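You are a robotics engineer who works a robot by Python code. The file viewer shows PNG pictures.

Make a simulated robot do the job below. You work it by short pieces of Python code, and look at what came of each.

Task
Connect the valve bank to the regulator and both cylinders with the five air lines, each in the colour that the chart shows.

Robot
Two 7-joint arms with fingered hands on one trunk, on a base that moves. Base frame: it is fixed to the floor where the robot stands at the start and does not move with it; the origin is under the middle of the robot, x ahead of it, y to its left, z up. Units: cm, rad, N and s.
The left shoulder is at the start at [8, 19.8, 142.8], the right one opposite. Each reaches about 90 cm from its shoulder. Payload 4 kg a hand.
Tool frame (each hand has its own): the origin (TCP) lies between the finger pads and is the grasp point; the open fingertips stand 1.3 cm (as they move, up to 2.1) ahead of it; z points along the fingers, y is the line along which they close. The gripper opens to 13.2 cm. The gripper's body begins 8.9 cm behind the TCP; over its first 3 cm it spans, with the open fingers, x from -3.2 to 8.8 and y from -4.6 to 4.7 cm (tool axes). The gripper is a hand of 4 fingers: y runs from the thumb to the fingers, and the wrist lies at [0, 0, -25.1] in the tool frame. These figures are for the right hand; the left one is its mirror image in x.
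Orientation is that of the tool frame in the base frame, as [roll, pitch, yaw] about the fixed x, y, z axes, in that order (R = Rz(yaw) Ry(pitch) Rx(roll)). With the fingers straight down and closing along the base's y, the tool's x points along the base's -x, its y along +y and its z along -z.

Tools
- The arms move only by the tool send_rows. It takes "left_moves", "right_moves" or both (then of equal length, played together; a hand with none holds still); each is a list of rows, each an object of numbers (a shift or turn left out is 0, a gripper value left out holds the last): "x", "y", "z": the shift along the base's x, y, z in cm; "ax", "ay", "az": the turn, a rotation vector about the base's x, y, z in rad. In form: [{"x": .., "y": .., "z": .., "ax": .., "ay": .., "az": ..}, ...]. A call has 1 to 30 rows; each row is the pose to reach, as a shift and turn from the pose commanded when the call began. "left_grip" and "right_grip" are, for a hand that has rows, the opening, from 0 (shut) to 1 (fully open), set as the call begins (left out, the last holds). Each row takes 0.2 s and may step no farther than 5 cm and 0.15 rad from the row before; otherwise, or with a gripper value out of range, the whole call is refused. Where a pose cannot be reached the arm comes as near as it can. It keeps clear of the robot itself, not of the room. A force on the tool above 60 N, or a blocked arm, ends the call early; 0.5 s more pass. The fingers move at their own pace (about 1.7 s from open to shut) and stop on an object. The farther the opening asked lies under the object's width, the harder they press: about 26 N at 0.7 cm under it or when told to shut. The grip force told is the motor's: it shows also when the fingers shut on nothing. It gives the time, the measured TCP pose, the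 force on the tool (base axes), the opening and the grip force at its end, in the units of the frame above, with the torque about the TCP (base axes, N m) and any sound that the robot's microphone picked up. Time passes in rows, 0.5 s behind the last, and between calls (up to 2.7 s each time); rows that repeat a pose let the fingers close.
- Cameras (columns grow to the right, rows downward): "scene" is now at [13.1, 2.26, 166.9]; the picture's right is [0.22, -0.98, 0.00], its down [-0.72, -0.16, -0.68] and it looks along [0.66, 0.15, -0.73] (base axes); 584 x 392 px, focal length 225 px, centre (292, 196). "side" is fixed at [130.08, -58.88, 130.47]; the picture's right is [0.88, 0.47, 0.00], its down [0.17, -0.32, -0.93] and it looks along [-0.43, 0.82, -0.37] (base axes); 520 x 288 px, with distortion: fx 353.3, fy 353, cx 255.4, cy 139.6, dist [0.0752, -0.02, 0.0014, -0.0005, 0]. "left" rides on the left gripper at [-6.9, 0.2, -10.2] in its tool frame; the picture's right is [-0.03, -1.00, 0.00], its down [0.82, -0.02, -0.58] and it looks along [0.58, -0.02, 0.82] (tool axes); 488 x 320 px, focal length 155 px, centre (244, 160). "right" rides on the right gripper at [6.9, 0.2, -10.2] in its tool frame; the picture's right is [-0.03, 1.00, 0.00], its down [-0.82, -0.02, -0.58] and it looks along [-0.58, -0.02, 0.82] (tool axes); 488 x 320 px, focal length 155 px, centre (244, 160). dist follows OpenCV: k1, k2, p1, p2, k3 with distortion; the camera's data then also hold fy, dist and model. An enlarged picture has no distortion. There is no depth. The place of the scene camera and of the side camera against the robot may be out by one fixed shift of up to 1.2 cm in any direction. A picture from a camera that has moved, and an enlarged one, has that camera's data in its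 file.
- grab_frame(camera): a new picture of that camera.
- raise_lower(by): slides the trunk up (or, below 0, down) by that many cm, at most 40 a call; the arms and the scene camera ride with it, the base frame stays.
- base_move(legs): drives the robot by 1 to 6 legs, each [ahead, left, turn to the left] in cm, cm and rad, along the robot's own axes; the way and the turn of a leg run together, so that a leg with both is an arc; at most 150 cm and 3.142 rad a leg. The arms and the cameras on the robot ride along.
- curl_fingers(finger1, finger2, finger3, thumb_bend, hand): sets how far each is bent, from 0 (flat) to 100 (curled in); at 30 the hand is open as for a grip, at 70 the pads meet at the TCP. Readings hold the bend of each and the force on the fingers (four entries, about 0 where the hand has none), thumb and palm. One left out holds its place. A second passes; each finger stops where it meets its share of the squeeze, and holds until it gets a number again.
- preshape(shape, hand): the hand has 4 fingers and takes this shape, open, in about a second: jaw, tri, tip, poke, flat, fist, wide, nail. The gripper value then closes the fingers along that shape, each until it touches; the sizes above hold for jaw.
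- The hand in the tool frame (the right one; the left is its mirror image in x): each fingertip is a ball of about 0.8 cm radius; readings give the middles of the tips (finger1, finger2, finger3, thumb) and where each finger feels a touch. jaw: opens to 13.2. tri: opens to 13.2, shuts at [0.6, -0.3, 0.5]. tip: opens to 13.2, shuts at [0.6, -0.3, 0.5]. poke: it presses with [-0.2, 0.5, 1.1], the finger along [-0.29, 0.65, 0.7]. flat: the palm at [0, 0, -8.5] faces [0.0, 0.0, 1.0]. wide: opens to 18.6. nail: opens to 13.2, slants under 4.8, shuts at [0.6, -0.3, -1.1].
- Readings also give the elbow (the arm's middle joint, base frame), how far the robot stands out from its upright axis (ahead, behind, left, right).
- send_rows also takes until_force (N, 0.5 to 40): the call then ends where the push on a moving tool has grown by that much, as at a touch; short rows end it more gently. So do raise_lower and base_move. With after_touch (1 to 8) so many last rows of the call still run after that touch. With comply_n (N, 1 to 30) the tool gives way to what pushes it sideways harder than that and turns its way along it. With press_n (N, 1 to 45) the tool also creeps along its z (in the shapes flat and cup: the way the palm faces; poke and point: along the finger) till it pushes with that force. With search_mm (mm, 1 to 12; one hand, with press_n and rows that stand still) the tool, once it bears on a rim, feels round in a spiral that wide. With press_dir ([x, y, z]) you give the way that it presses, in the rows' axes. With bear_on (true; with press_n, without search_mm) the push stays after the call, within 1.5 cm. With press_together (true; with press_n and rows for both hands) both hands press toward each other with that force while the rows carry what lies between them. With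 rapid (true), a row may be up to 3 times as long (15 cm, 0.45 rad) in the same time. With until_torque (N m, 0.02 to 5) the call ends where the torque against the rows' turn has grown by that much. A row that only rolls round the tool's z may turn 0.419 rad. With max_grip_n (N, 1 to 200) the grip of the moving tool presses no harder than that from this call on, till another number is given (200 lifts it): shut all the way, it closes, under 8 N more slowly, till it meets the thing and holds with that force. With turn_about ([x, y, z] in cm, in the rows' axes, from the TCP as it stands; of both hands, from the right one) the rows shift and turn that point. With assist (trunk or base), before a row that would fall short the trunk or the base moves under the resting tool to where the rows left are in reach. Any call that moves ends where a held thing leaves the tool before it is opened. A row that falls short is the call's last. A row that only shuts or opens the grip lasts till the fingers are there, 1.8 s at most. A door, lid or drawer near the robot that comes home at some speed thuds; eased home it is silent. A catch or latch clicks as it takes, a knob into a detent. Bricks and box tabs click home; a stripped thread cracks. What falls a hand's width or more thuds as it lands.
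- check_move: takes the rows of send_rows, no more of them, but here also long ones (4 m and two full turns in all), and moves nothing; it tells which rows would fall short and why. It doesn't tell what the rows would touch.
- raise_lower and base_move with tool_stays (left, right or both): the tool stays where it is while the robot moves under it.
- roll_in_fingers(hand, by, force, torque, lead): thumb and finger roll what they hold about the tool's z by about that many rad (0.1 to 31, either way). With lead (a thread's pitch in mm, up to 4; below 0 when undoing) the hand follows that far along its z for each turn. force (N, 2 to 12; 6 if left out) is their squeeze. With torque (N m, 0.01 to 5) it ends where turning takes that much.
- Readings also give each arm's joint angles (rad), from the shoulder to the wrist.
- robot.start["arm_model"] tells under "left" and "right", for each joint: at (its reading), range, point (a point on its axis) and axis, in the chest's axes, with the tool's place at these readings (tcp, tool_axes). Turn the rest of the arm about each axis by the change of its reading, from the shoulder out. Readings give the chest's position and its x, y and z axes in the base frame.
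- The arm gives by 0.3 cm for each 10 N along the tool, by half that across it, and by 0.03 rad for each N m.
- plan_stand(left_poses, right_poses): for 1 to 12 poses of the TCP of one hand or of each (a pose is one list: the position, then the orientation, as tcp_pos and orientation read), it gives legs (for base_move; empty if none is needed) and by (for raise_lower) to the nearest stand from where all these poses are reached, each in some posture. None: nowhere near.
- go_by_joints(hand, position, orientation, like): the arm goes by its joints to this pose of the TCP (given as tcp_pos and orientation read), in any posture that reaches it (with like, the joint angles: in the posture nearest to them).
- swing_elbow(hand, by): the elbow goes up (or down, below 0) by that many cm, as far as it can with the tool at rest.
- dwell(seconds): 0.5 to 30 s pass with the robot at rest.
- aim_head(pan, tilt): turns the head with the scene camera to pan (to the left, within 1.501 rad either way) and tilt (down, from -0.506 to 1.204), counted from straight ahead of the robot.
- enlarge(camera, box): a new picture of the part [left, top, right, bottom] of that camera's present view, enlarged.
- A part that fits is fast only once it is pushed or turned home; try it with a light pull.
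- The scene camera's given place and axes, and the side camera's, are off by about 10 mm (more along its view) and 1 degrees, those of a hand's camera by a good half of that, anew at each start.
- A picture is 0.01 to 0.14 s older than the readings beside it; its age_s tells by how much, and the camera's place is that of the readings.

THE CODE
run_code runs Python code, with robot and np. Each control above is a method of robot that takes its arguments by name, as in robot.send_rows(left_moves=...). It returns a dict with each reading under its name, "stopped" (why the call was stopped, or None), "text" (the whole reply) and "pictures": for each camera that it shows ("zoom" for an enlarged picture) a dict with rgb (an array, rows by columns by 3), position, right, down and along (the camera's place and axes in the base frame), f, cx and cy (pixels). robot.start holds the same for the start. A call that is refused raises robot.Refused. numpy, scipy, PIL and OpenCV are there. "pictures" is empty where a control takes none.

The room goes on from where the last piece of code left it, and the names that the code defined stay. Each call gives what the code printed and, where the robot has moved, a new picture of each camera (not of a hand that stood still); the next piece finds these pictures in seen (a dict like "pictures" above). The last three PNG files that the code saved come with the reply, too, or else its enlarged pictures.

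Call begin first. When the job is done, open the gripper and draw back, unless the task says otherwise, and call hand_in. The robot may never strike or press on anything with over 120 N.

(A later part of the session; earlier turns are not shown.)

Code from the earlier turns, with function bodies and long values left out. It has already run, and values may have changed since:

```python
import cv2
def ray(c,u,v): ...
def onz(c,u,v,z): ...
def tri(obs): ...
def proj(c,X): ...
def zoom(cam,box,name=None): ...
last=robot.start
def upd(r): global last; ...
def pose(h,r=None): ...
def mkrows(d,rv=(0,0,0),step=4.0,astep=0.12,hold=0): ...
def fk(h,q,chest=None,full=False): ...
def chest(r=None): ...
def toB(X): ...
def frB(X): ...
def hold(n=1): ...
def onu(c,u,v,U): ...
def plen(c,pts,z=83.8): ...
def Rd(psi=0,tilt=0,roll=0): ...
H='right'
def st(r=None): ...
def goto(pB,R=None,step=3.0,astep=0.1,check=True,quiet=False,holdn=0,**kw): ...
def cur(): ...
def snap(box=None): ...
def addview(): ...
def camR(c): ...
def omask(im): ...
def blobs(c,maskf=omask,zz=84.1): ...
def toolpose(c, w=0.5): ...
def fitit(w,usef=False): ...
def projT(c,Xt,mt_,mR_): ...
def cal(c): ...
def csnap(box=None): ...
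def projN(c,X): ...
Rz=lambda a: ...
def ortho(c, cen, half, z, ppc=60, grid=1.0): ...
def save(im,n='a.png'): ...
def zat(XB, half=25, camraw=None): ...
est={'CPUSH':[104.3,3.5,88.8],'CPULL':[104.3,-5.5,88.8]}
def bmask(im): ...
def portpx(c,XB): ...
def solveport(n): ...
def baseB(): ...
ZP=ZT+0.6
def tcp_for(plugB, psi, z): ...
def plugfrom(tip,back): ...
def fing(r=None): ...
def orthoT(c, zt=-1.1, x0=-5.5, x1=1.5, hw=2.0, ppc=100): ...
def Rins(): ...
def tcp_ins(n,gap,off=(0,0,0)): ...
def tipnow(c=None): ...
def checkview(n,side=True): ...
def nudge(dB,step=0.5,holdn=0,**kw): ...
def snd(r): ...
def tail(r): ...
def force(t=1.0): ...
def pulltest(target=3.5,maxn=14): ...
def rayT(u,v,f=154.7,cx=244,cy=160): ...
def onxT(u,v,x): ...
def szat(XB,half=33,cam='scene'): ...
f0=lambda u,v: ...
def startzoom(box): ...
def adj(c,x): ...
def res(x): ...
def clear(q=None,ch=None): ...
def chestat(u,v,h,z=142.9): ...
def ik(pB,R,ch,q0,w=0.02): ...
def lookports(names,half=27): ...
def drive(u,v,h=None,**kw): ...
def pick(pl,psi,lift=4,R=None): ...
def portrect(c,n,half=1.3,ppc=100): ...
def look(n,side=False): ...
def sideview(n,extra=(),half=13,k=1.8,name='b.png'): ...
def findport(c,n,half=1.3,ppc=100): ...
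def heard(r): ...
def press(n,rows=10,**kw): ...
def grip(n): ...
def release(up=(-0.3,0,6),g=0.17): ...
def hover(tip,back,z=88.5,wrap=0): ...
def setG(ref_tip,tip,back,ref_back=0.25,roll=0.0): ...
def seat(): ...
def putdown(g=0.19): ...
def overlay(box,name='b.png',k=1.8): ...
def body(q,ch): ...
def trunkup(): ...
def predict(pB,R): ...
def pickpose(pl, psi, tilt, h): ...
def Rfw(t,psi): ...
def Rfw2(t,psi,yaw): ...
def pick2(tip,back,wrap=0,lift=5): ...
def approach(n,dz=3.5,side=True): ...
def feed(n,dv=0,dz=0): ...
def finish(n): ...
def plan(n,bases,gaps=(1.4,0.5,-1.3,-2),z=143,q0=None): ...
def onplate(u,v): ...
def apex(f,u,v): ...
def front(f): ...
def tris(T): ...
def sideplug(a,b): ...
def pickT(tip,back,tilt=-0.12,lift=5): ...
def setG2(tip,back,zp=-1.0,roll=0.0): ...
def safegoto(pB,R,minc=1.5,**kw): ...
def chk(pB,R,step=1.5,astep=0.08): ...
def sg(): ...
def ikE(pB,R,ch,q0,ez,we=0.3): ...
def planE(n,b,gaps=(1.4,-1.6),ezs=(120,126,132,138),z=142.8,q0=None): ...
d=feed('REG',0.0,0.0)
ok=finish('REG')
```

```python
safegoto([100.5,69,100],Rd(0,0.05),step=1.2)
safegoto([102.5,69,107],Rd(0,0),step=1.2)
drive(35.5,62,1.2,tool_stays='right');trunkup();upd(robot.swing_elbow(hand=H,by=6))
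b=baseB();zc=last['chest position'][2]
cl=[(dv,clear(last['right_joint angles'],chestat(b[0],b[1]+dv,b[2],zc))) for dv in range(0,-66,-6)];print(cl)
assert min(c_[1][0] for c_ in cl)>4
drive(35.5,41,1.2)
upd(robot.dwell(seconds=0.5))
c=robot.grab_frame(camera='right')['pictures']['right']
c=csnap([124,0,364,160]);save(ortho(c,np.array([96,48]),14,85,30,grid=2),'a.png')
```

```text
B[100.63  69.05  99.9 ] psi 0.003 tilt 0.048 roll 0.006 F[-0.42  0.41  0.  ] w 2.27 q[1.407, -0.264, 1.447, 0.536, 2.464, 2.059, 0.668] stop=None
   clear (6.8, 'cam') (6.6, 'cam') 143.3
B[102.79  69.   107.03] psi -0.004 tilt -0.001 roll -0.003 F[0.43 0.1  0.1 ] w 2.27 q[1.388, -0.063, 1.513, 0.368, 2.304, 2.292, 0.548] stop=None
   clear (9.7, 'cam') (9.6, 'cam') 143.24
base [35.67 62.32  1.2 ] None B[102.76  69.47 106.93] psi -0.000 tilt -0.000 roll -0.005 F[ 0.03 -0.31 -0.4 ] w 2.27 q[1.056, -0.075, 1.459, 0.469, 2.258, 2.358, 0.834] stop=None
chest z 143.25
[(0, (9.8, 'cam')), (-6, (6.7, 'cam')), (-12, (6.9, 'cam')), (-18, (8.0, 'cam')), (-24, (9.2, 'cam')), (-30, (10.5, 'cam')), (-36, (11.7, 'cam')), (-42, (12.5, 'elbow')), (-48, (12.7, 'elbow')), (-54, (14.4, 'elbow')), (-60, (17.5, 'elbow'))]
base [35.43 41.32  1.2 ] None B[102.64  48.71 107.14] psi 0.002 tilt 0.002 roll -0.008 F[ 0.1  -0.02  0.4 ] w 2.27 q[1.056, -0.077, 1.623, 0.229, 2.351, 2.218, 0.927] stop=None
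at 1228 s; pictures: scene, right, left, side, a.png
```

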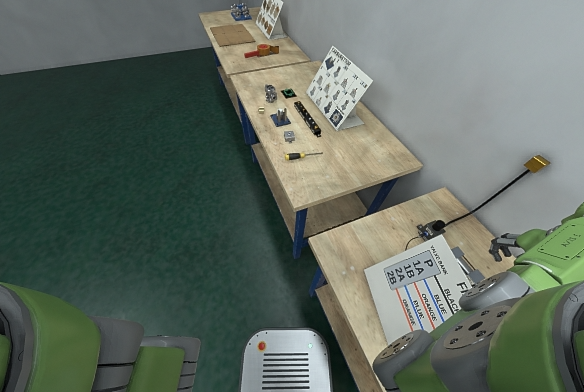

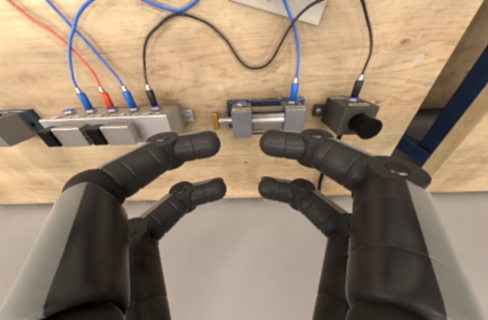

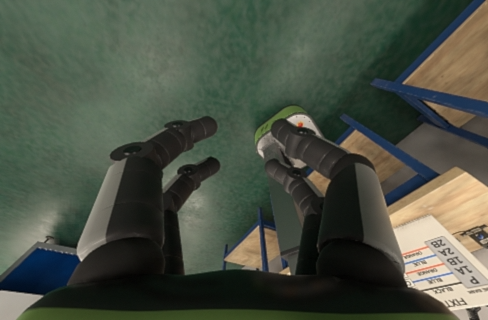

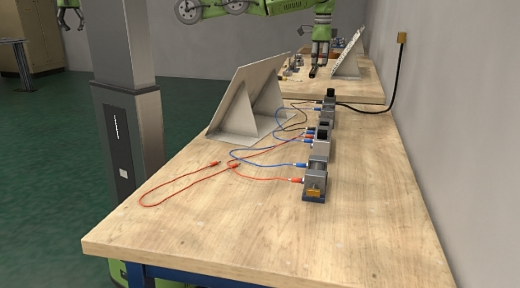

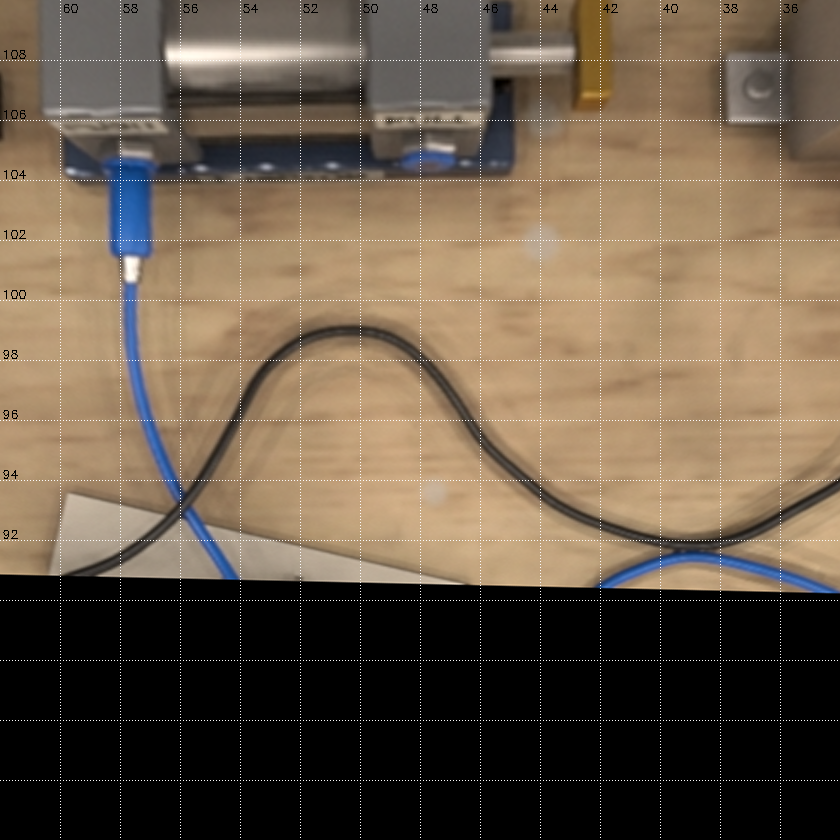

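```python
drive(35.5,-8,1.2)
goto([92,-2,104],Rd(0.8),step=2,astep=0.1);print(clear())
drive(20,-22,1.2,tool_stays='right')
goto([80,-4,99],Rd(1.45),step=2,astep=0.1);print(clear())
upd(robot.dwell(seconds=0.5))
c=zat([79,2,ZP],80);save(ortho(c,np.array([79,1]),8,ZP,50),'a.png')
z=zoom('side',[190,140,260,185]);save(cv2.resize(z['rgb'],None,fx=2,fy=2,interpolation=cv2.INTER_CUBIC),'b.png')
```

```text
base [35.85 -7.69  1.2 ] None B[102.81  -0.08 107.12] psi 0.004 tilt 0.001 roll -0.005 F[-0.11 -0.49 -0.6 ] w 2.27 q[1.056, -0.077, 1.623, 0.229, 2.351, 2.218, 0.927] stop=None
B[ 91.81  -2.24 104.29] psi 0.799 tilt 0.005 roll 0.001 F[-0.24 -0.15  0.2 ] w 2.27 q[1.068, -0.705, 1.679, 0.915, 2.224, 2.416, -0.01] stop=None
(19.8, 'f1')
base [ 20.26 -21.89   1.2 ] None B[ 91.96  -2.14 103.85] psi 0.804 tilt -0.004 roll 0.001 F[-0.09 -0.39 -0.9 ] w 2.27 q[0.84, 0.401, 0.922, 0.452, 2.351, 2.225, 0.339] stop=None
B[80.08 -3.97 99.14] psi 1.449 tilt -0.001 roll 0.004 F[-1.24 -0.02  0.5 ] w 2.27 q[0.778, -0.269, 1.347, 0.7, 2.344, 2.232, -0.251] stop=None
(18.7, 'palm')
at 1241 s; pictures: scene, right, left, side, a.png, b.png
```

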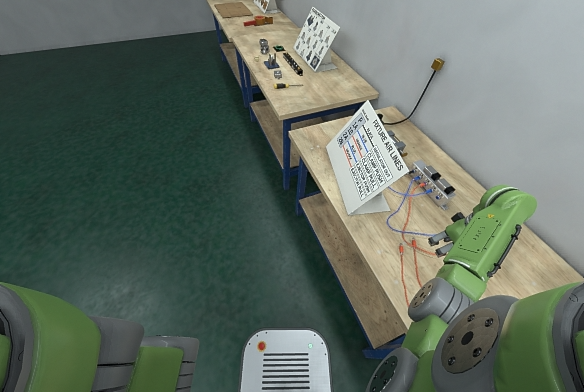

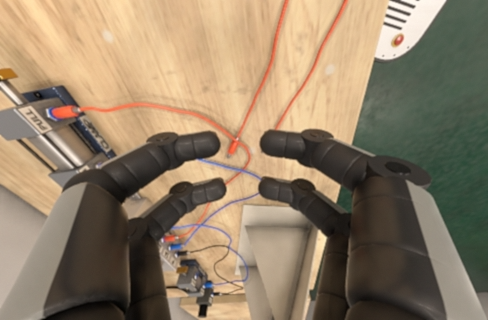

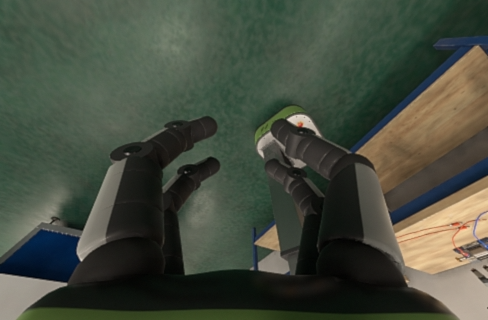

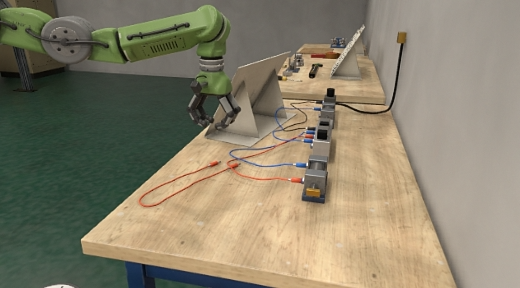

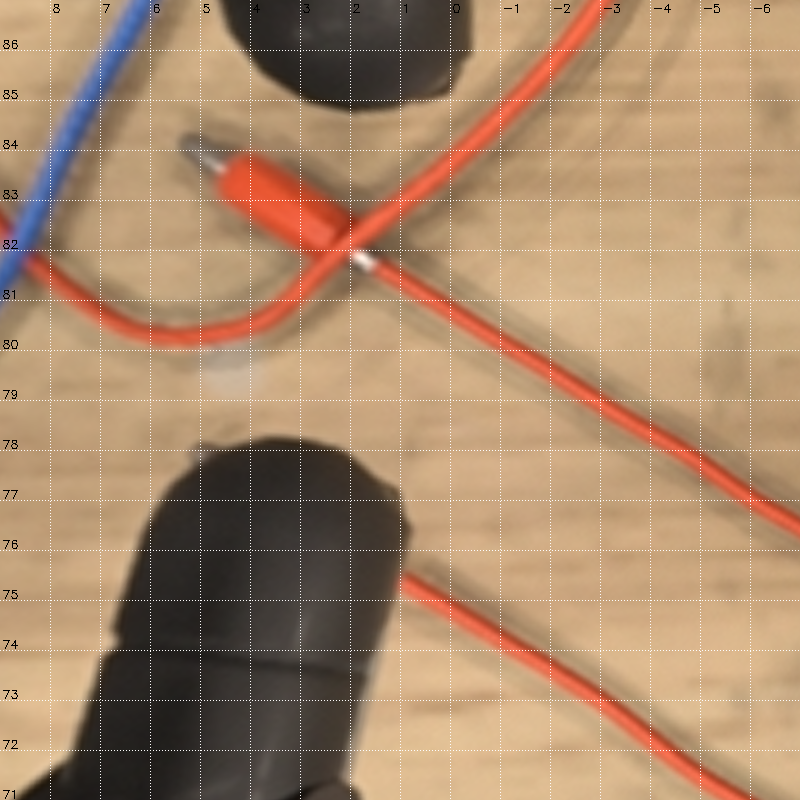

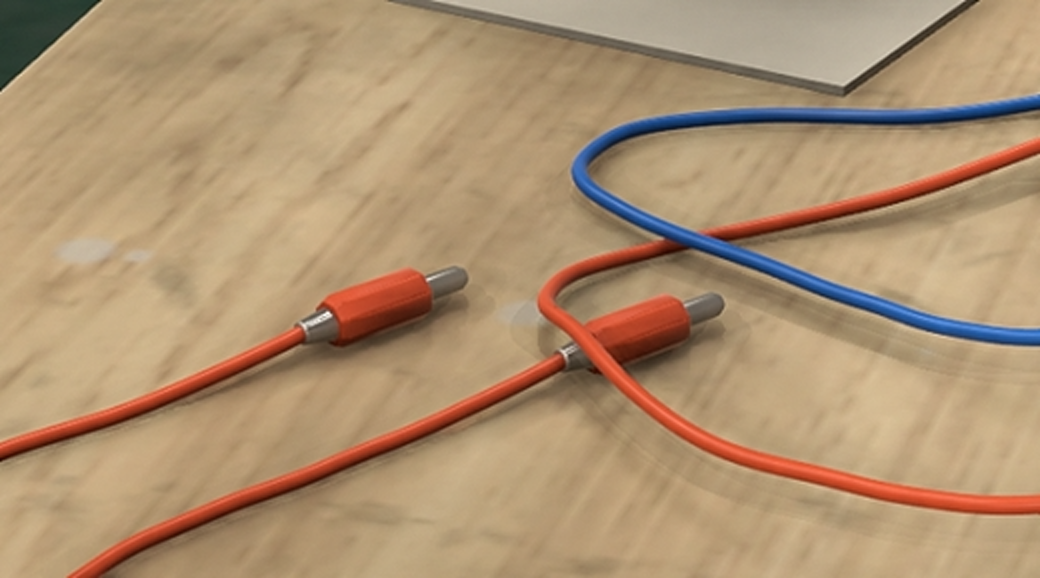

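```python
upd(robot.send_rows(right_moves=hold(3),right_grip=0.17))
goto([75.8,1.5,93],Rd(1.0),step=1.5)
c=hover((78.1,5.1),(75.6,1.3),z=89.3)
```

```text
B[75.7   1.31 93.2 ] psi 0.999 tilt 0.003 roll -0.005 F[-0.02 -0.51 -0.1 ] w 2.27 q[0.614, -0.274, 1.115, 0.866, 2.421, 2.103, 0.443] stop=None
[76.71  2.99] 0.988891208655011
B[75.69  1.64 89.28] psi 0.992 tilt -0.002 roll 0.002 F[ 0.01 -0.82 -0.1 ] w 2.27 q[0.613, -0.213, 0.988, 0.841, 2.491, 1.981, 0.518] stop=None
at 1245 s; pictures: scene, right, side, a.png
```

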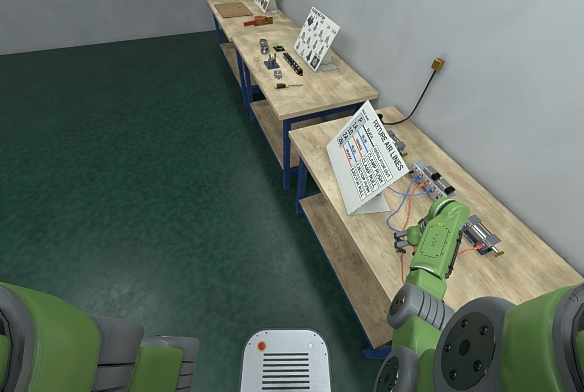

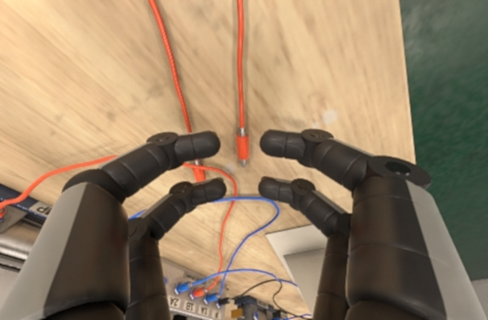

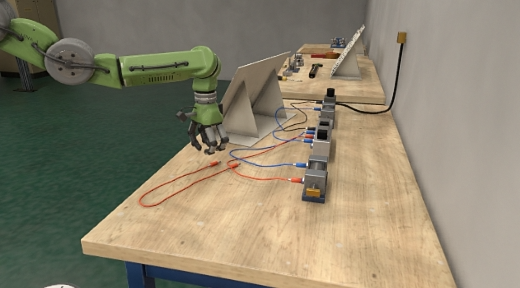

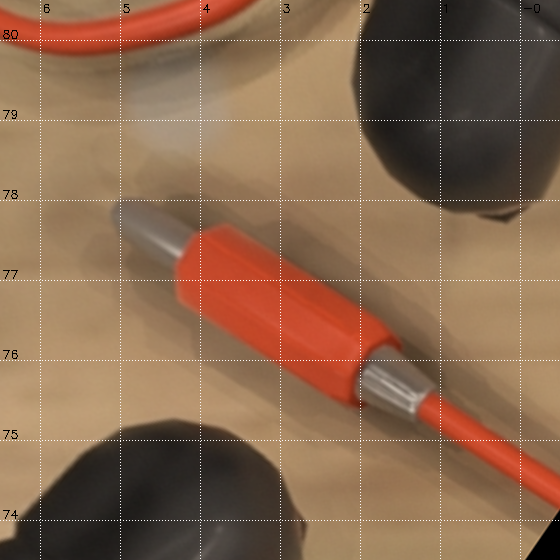

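```python
cg0,cg1=pick2((77.9,5.08),(75.45,1.2),lift=5)
```

```text
[76.5   2.86] 1.0075770397013828
B[75.49  1.15 83.65] psi 1.008 tilt 0.004 roll -0.002 F[0.22 0.05 1.2 ] w 2.28 q[0.616, -0.15, 0.838, 0.787, 2.594, 1.773, 0.599] stop=stopped in row 9 (right hand): the force on the tool changed by as much as was asked; the commanded pose now lies on the row's line, as far along as the tool got
tips[[1.76, 0.57, -1.08], [-1.84, 1.19, -1.13], [-1.74, -1.16, -1.14], [1.82, -0.89, -0.95]] ff[1.0, 4.2, 4.3, 0.0, 2.2, 0.1] gf 4.9 w 0.18 [[1.82, 0.64, -0.23], [-1.99, 0.56, -1.15], [-1.85, -0.58, -1.1], [1.66, -0.62, -0.34]]
B[75.44  1.34 88.51] psi 1.008 tilt 0.004 roll -0.003 F[ 0.58 -0.14 -0.4 ] w 0.19 q[0.616, -0.227, 0.977, 0.85, 2.51, 1.946, 0.517] stop=None
tips[[1.79, 0.51, -0.98], [-1.83, 1.16, -1.09], [-1.74, -1.16, -1.14], [1.82, -0.89, -0.95]] ff[0.0, 8.0, 8.5, 0.1, 0.0, 0.0] gf 9.9 w 0.11 [None, [-1.89, 0.49, -0.98], [-1.79, -0.61, -1.17], None]
at 1254 s; pictures: scene, right, side, a.png
```

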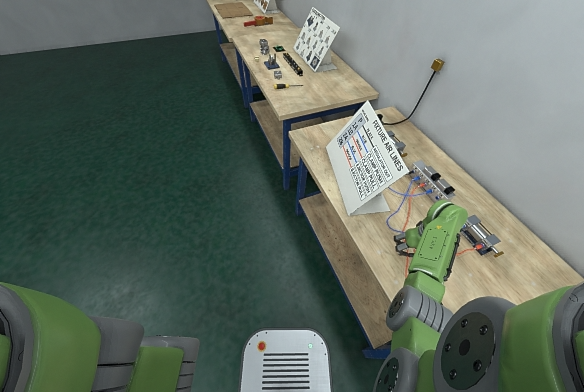

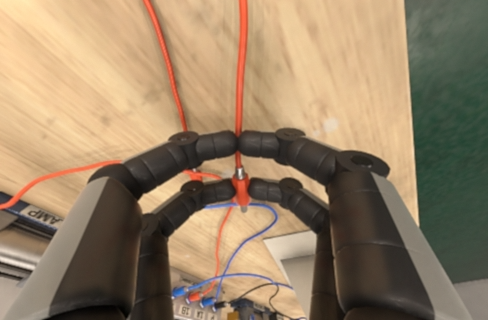

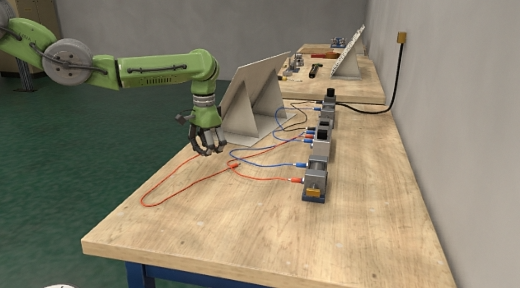

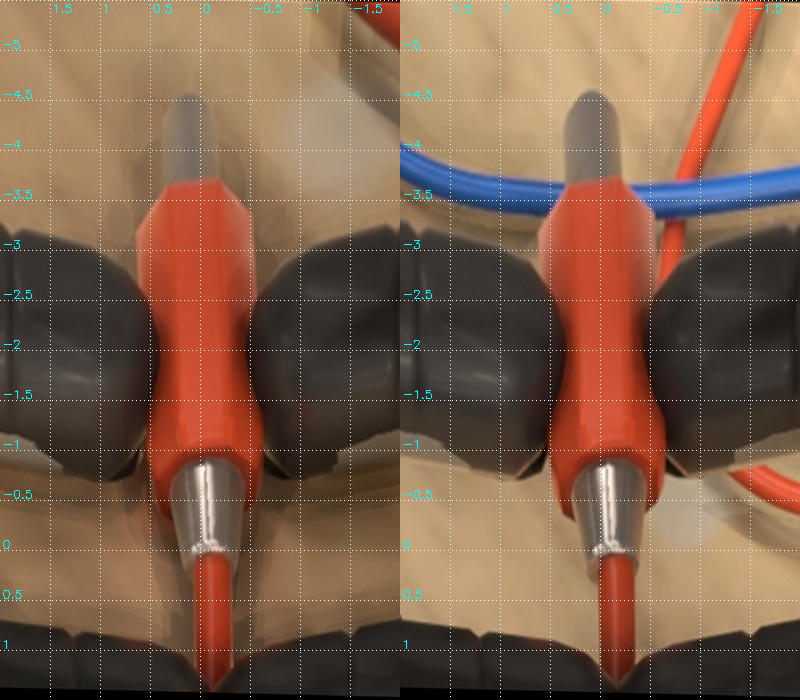

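```python
grip(16);ims=[]
goto([78,-5,103],Rd(0.9,0.15),step=1.2,astep=0.06);sg()
drive(4,-24,1.2,tool_stays='right')
goto([79,-15,119],Rd(0.7,0.6),step=1.2,astep=0.06);sg()
goto([78,-21,127],Rd(0.5,0.85),step=0.8,astep=0.05);sg()
save(np.hstack([cv2.resize(i[40:260,100:320],None,fx=2.9,fy=2.9,interpolation=cv2.INTER_CUBIC) for i in ims]),'a.png');print(fing())
```

```text
tips[[1.77, 0.47, -1.06], [-1.83, 1.16, -1.09], [-1.8, -1.15, -1.21], [1.82, -0.89, -0.95]] ff[0.1, 13.5, 14.3, 0.1, 0.1, 0.0] gf 15.8 w 0.06
B[ 78.15  -5.19 103.08] psi 0.900 tilt 0.150 roll 0.003 F[ 0.57 -0.65 -0.2 ] w 0.05 q[0.834, -0.485, 1.367, 1.07, 2.384, 2.299, 0.225] stop=None
base [  3.72 -24.18   1.19] None B[ 78.5   -5.17 103.05] psi 0.893 tilt 0.149 roll 0.002 F[-0.23  0.77  0.2 ] w 0.04 q[0.902, 0.347, 0.878, 0.565, 2.539, 2.051, 0.295] stop=None
B[ 78.84 -14.75 119.07] psi 0.697 tilt 0.599 roll 0.004 F[ 0.05  0.19 -0.9 ] w 0.03 q[1.208, -0.012, 1.225, 1.03, 2.761, 2.182, 0.262] stop=None
B[ 78.08 -21.25 127.03] psi 0.511 tilt 0.851 roll -0.009 F[-0.01  0.41 -0.1 ] w 0.03 q[1.379, -0.009, 1.112, 1.428, 2.859, 2.22, 0.394] stop=None
tips[[1.77, 0.47, -1.06], [-1.8, 0.95, -1.1], [-1.91, -1.12, -1.07], [1.82, -0.89, -0.95]] ff[0.0, 13.2, 14.2, 0.0, 0.0, 0.1] gf 16.1 w 0.03
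at 1273 s; pictures: scene, right, left, side, a.png
```

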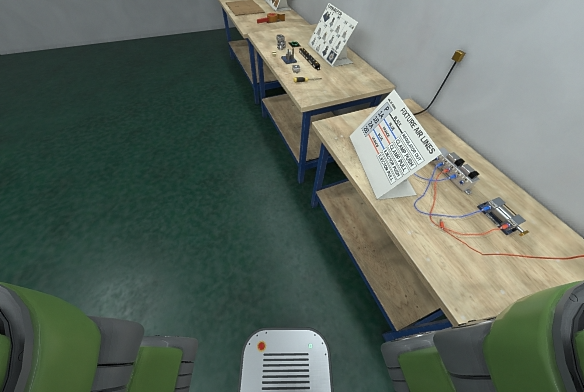

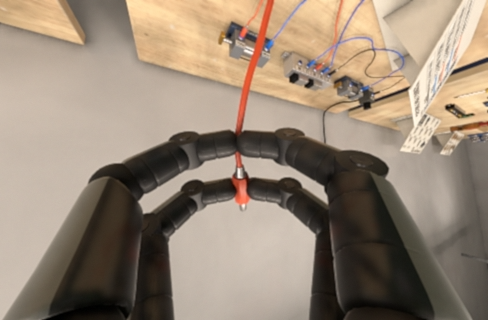

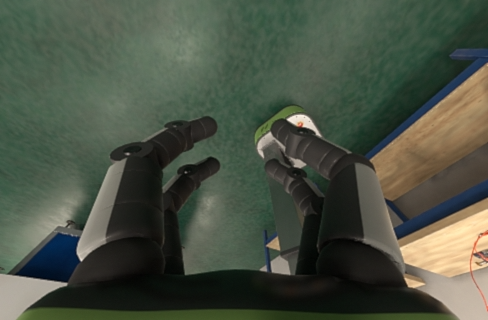

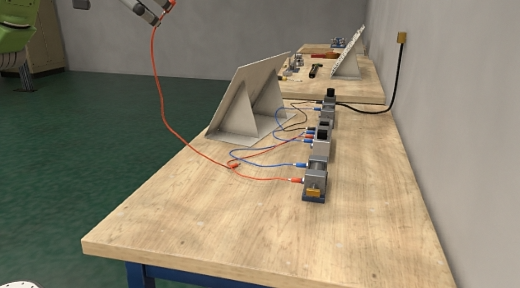

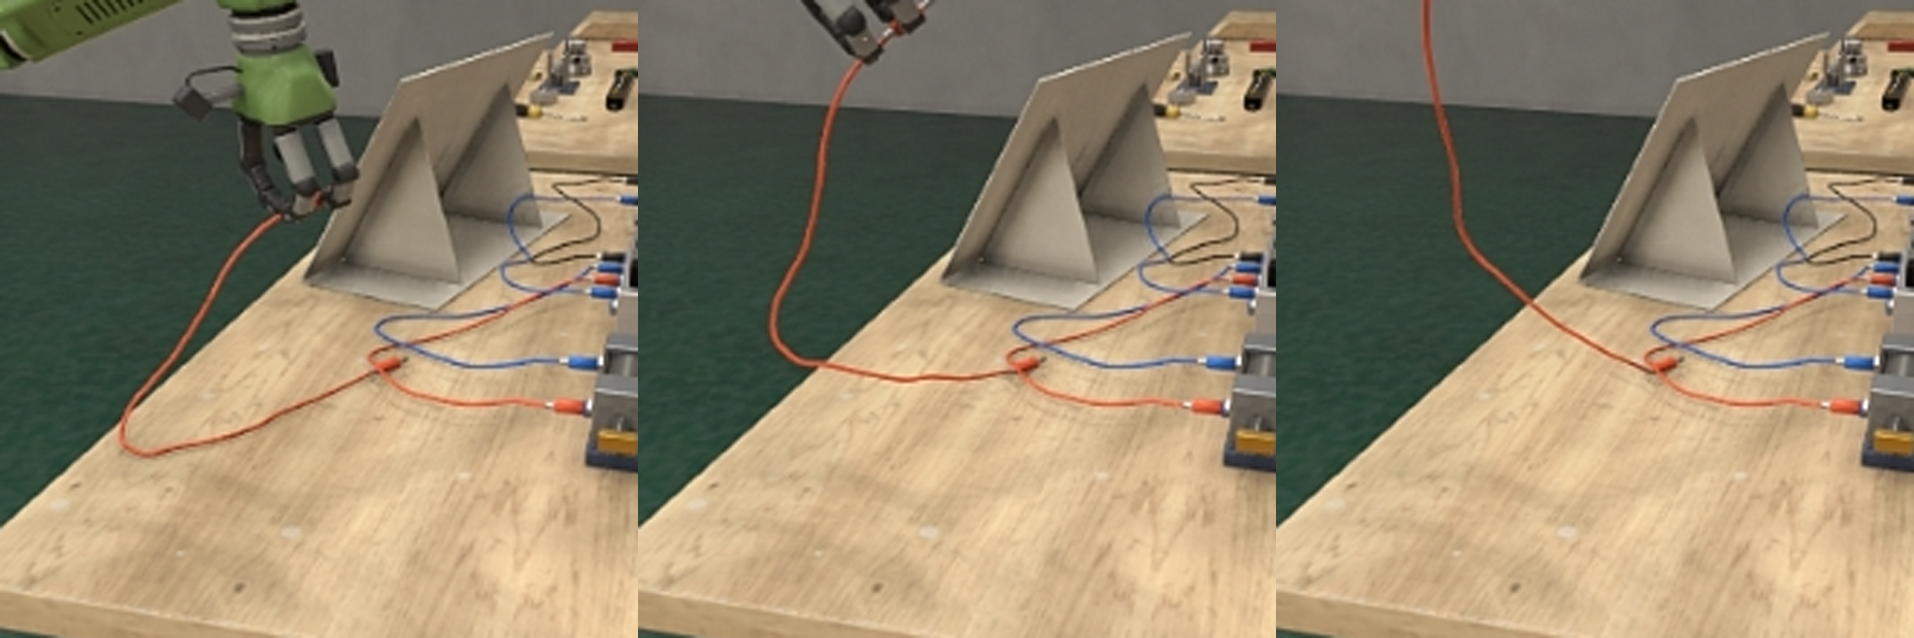

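```python
ims=[]
def sz(box=[170,135,270,200]): ims.append(zoom('side',box)['rgb'])
drive(4,-31,1.19,until_force=3);sz()
drive(4,-37,1.19,until_force=3);sz()
save(cv2.resize(np.hstack(ims),None,fx=1.6,fy=1.6,interpolation=cv2.INTER_CUBIC),'a.png');print(fing())
```

```text
base [  4.3  -30.86   1.19] None B[ 78.38 -28.12 127.08] psi 0.506 tilt 0.850 roll -0.012 F[-0.4  0.5  0.4] w 0.03 q[1.379, -0.009, 1.11, 1.428, 2.859, 2.218, 0.396] stop=None
base [  3.16 -36.73   1.19] None B[ 78.05 -34.48 126.96] psi 0.506 tilt 0.851 roll -0.011 F[ 0.39 -0.09 -0.5 ] w 0.03 q[1.379, -0.009, 1.112, 1.428, 2.857, 2.218, 0.396] stop=None
tips[[1.77, 0.47, -1.06], [-1.8, 0.95, -1.1], [-1.91, -1.12, -1.07], [1.82, -0.89, -0.95]] ff[0.0, 13.1, 14.2, 0.1, 0.0, 0.1] gf 16.1 w 0.03
at 1277 s; pictures: scene, right, left, side, a.png
```

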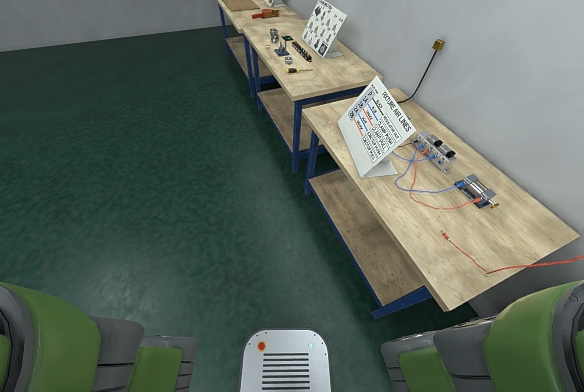

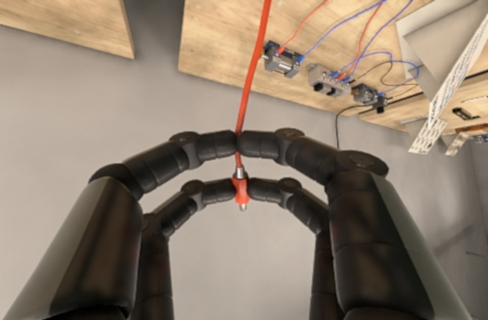

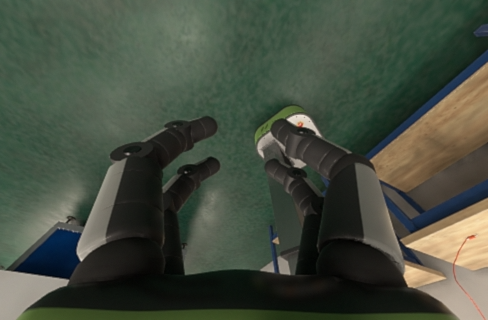

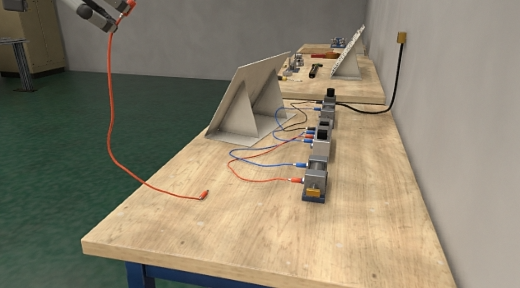

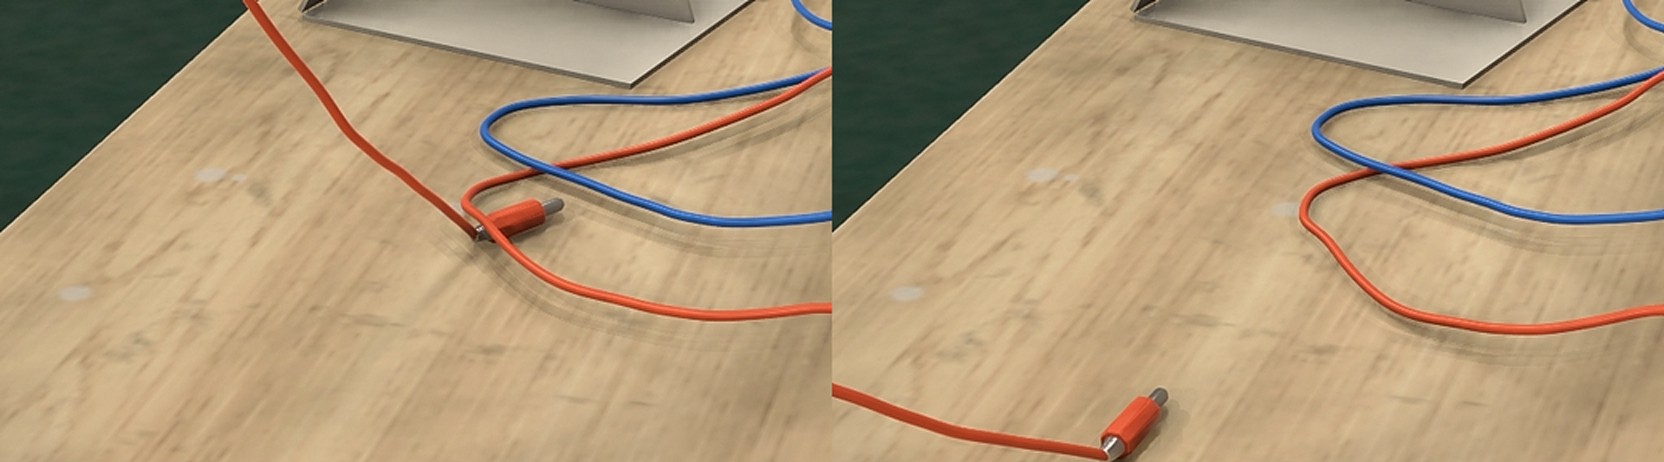

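```python
ims=[]
drive(20,-32,1.2);sg()
goto([97,-17,113],Rd(0.9,0.45),step=1.0,astep=0.05);sg()
drive(33,-26,1.2,tool_stays='right')
goto([98,-2,102],Rd(1.0,0.15),step=1.0,astep=0.05);sg()
save(np.hstack([cv2.resize(i[60:280,130:350],None,fx=2.9,fy=2.9,interpolation=cv2.INTER_CUBIC) for i in ims]),'a.png');print(fing())
```

```text
base [ 20.78 -31.97   1.21] None B[ 95.51 -28.26 126.69] psi 0.521 tilt 0.850 roll -0.009 F[ 0.7  -0.06 -0.4 ] w 0.03 q[1.377, -0.009, 1.11, 1.426, 2.857, 2.218, 0.396] stop=None
B[ 96.95 -17.04 113.23] psi 0.903 tilt 0.451 roll -0.003 F[-0.22 -0.05 -0.9 ] w 0.03 q[1.089, 0.218, 0.955, 0.977, 2.642, 2.272, 0.093] stop=None
base [ 33.53 -25.63   1.19] None B[ 96.96 -17.08 113.28] psi 0.903 tilt 0.455 roll -0.002 F[-0.01  0.41 -0.8 ] w 0.03 q[1.203, -0.356, 1.292, 1.337, 2.496, 2.555, -0.164] stop=None
B[ 98.25  -2.06 102.1 ] psi 1.004 tilt 0.149 roll -0.002 F[-0.81 -0.84  0.1 ] w 0.03 q[0.744, 0.033, 0.927, 1.009, 2.363, 2.328, 0.187] stop=None
tips[[1.88, 0.63, -0.97], [-1.8, 0.95, -1.1], [-1.91, -1.12, -1.07], [1.82, -0.89, -0.95]] ff[0.0, 13.9, 14.7, 0.0, 0.0, 0.0] gf 15.9 w 0.03
at 1293 s; pictures: scene, right, left, side, a.png
```

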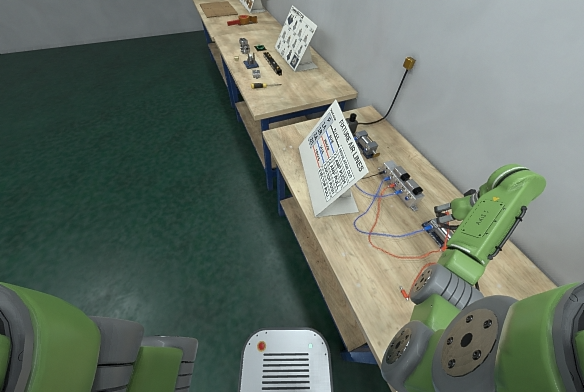

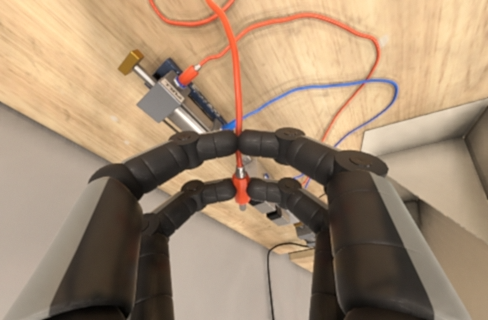

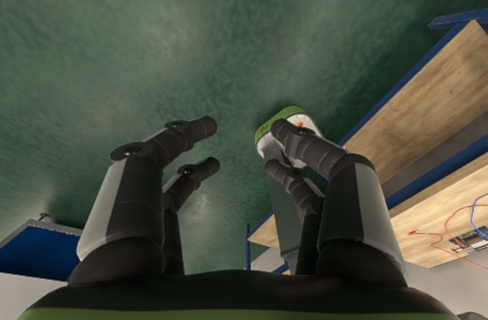

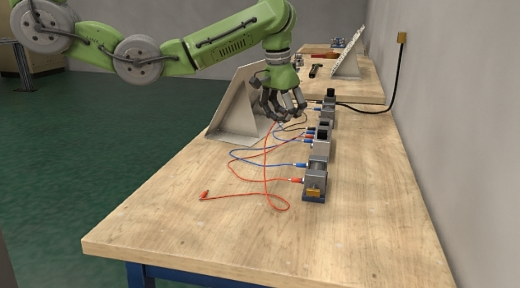

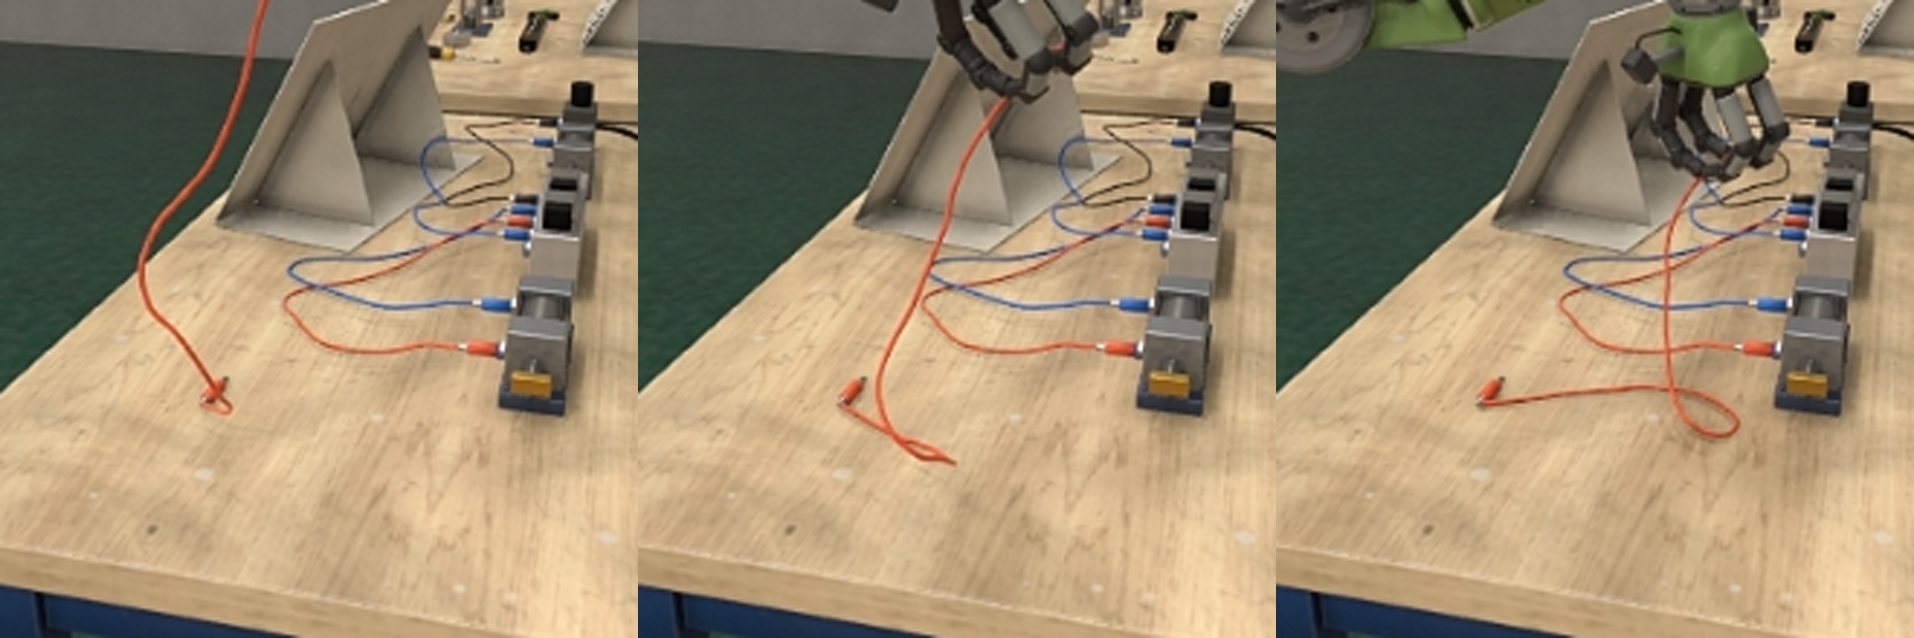

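```python
ims=[]
goto([96,-12,115],Rd(0.7,0.5),step=1.2,astep=0.05)
drive(14,-13,1.2,tool_stays='right');trunkup();sg()
goto([95,-18,132],Rd(0.2,0.85),step=1.2,astep=0.05);sg()
chk([95,-20,148],Rd(0.05,1.25))
goto([95,-20,148],Rd(0.05,1.25),step=0.8,astep=0.04)
upd(robot.dwell(seconds=3));sg()
save(np.hstack([cv2.resize(i[30:250,130:350],None,fx=2.9,fy=2.9,interpolation=cv2.INTER_CUBIC) for i in ims]),'a.png');print(fing())
```

```text
B[ 95.9  -11.91 114.88] psi 0.700 tilt 0.499 roll -0.001 F[0.41 0.01 0.  ] w 0.03 q[1.019, -0.365, 1.194, 1.548, 2.421, 2.491, 0.216] stop=None
base [ 13.45 -12.81   1.2 ] None B[ 95.59 -12.16 114.97] psi 0.693 tilt 0.496 roll 0.004 F[ 0.61 -0.04  0.5 ] w 0.03 q[1.337, 0.44, 0.778, 0.89, 2.751, 2.173, 0.11] stop=None
chest z 142.64
B[ 95.07 -17.95 132.19] psi 0.198 tilt 0.848 roll 0.001 F[ 0.13 -0.75 -0.5 ] w 0.03 q[1.408, 0.328, 0.965, 1.248, 2.705, 2.147, 0.597] stop=None
[95, -20, 148] every row is in reach
B[ 94.78 -19.89 147.94] psi 0.040 tilt 1.255 roll 0.010 F[ 0.23 -0.77  0.4 ] w 0.03 q[1.426, 0.426, 0.97, 1.419, 2.789, 1.916, 0.867] stop=None
tips[[1.79, 0.54, -0.96], [-1.8, 0.95, -1.1], [-1.91, -1.12, -1.07], [1.82, -0.89, -0.95]] ff[0.1, 13.9, 14.6, 0.1, 0.0, 0.0] gf 16.3 w 0.03
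at 1315 s; pictures: scene, right, left, side, a.png
```

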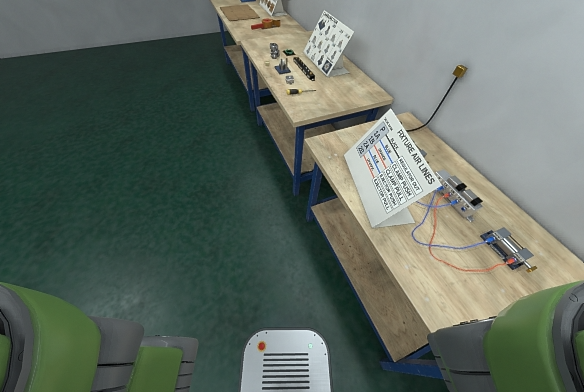

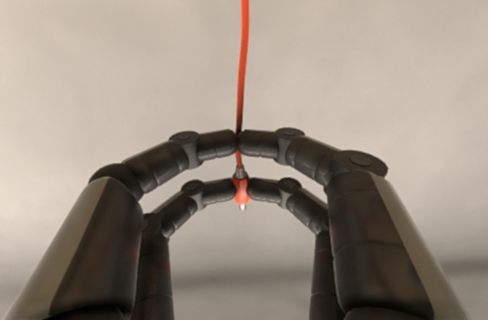

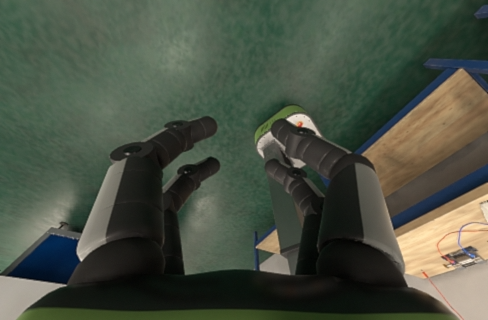

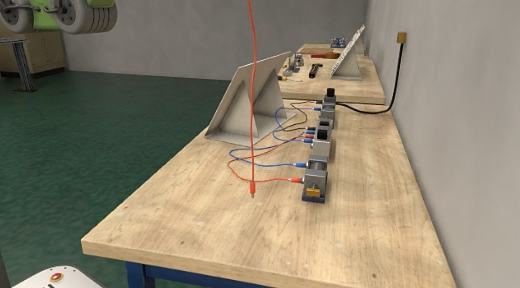

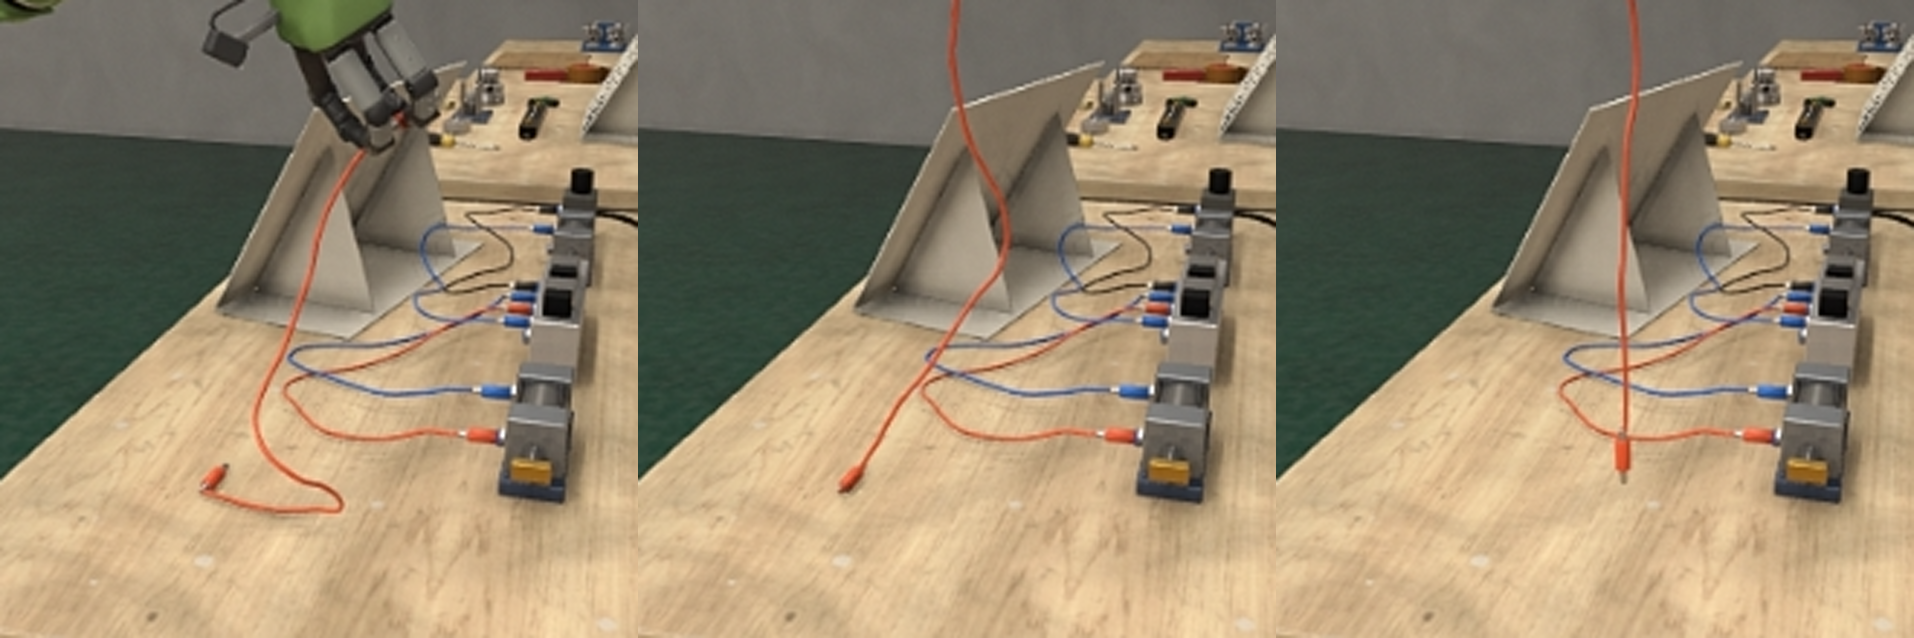

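```python
ims=[]
drive(1,-12.5,1.2)
upd(robot.dwell(seconds=8));sg()
p=cur()
goto([p[0]+3,p[1]+0.5,141],Rd(0.1,1.1),step=0.5,astep=0.04);sg()
goto([92,-13,131],Rd(0.3,0.85),step=0.8,astep=0.04);sg()
save(np.hstack([cv2.resize(i[30:250,100:320],None,fx=2.9,fy=2.9,interpolation=cv2.INTER_CUBIC) for i in ims]),'a.png');print(fing())
```

```text
base [  0.82 -12.73   1.2 ] None B[ 81.79 -19.45 148.18] psi 0.058 tilt 1.259 roll -0.008 F[ 0.26  0.66 -0.1 ] w 0.03 q[1.424, 0.422, 0.972, 1.421, 2.784, 1.916, 0.862] stop=None
B[ 85.22 -18.86 140.95] psi 0.106 tilt 1.098 roll -0.008 F[0.05 0.19 0.2 ] w 0.03 q[1.41, 0.438, 0.897, 1.318, 2.798, 1.918, 0.805] stop=None
B[ 92.16 -13.04 131.05] psi 0.299 tilt 0.851 roll 0.002 F[ 0.02  0.1  -0.6 ] w 0.03 q[1.321, 0.689, 0.628, 1.026, 2.864, 1.868, 0.677] stop=None
tips[[1.79, 0.54, -0.96], [-1.8, 0.95, -1.1], [-1.91, -1.12, -1.07], [1.82, -0.89, -0.95]] ff[0.0, 13.9, 14.6, 0.0, 0.0, 0.0] gf 16.0 w 0.03
at 1337 s; pictures: scene, right, left, side, a.png
```

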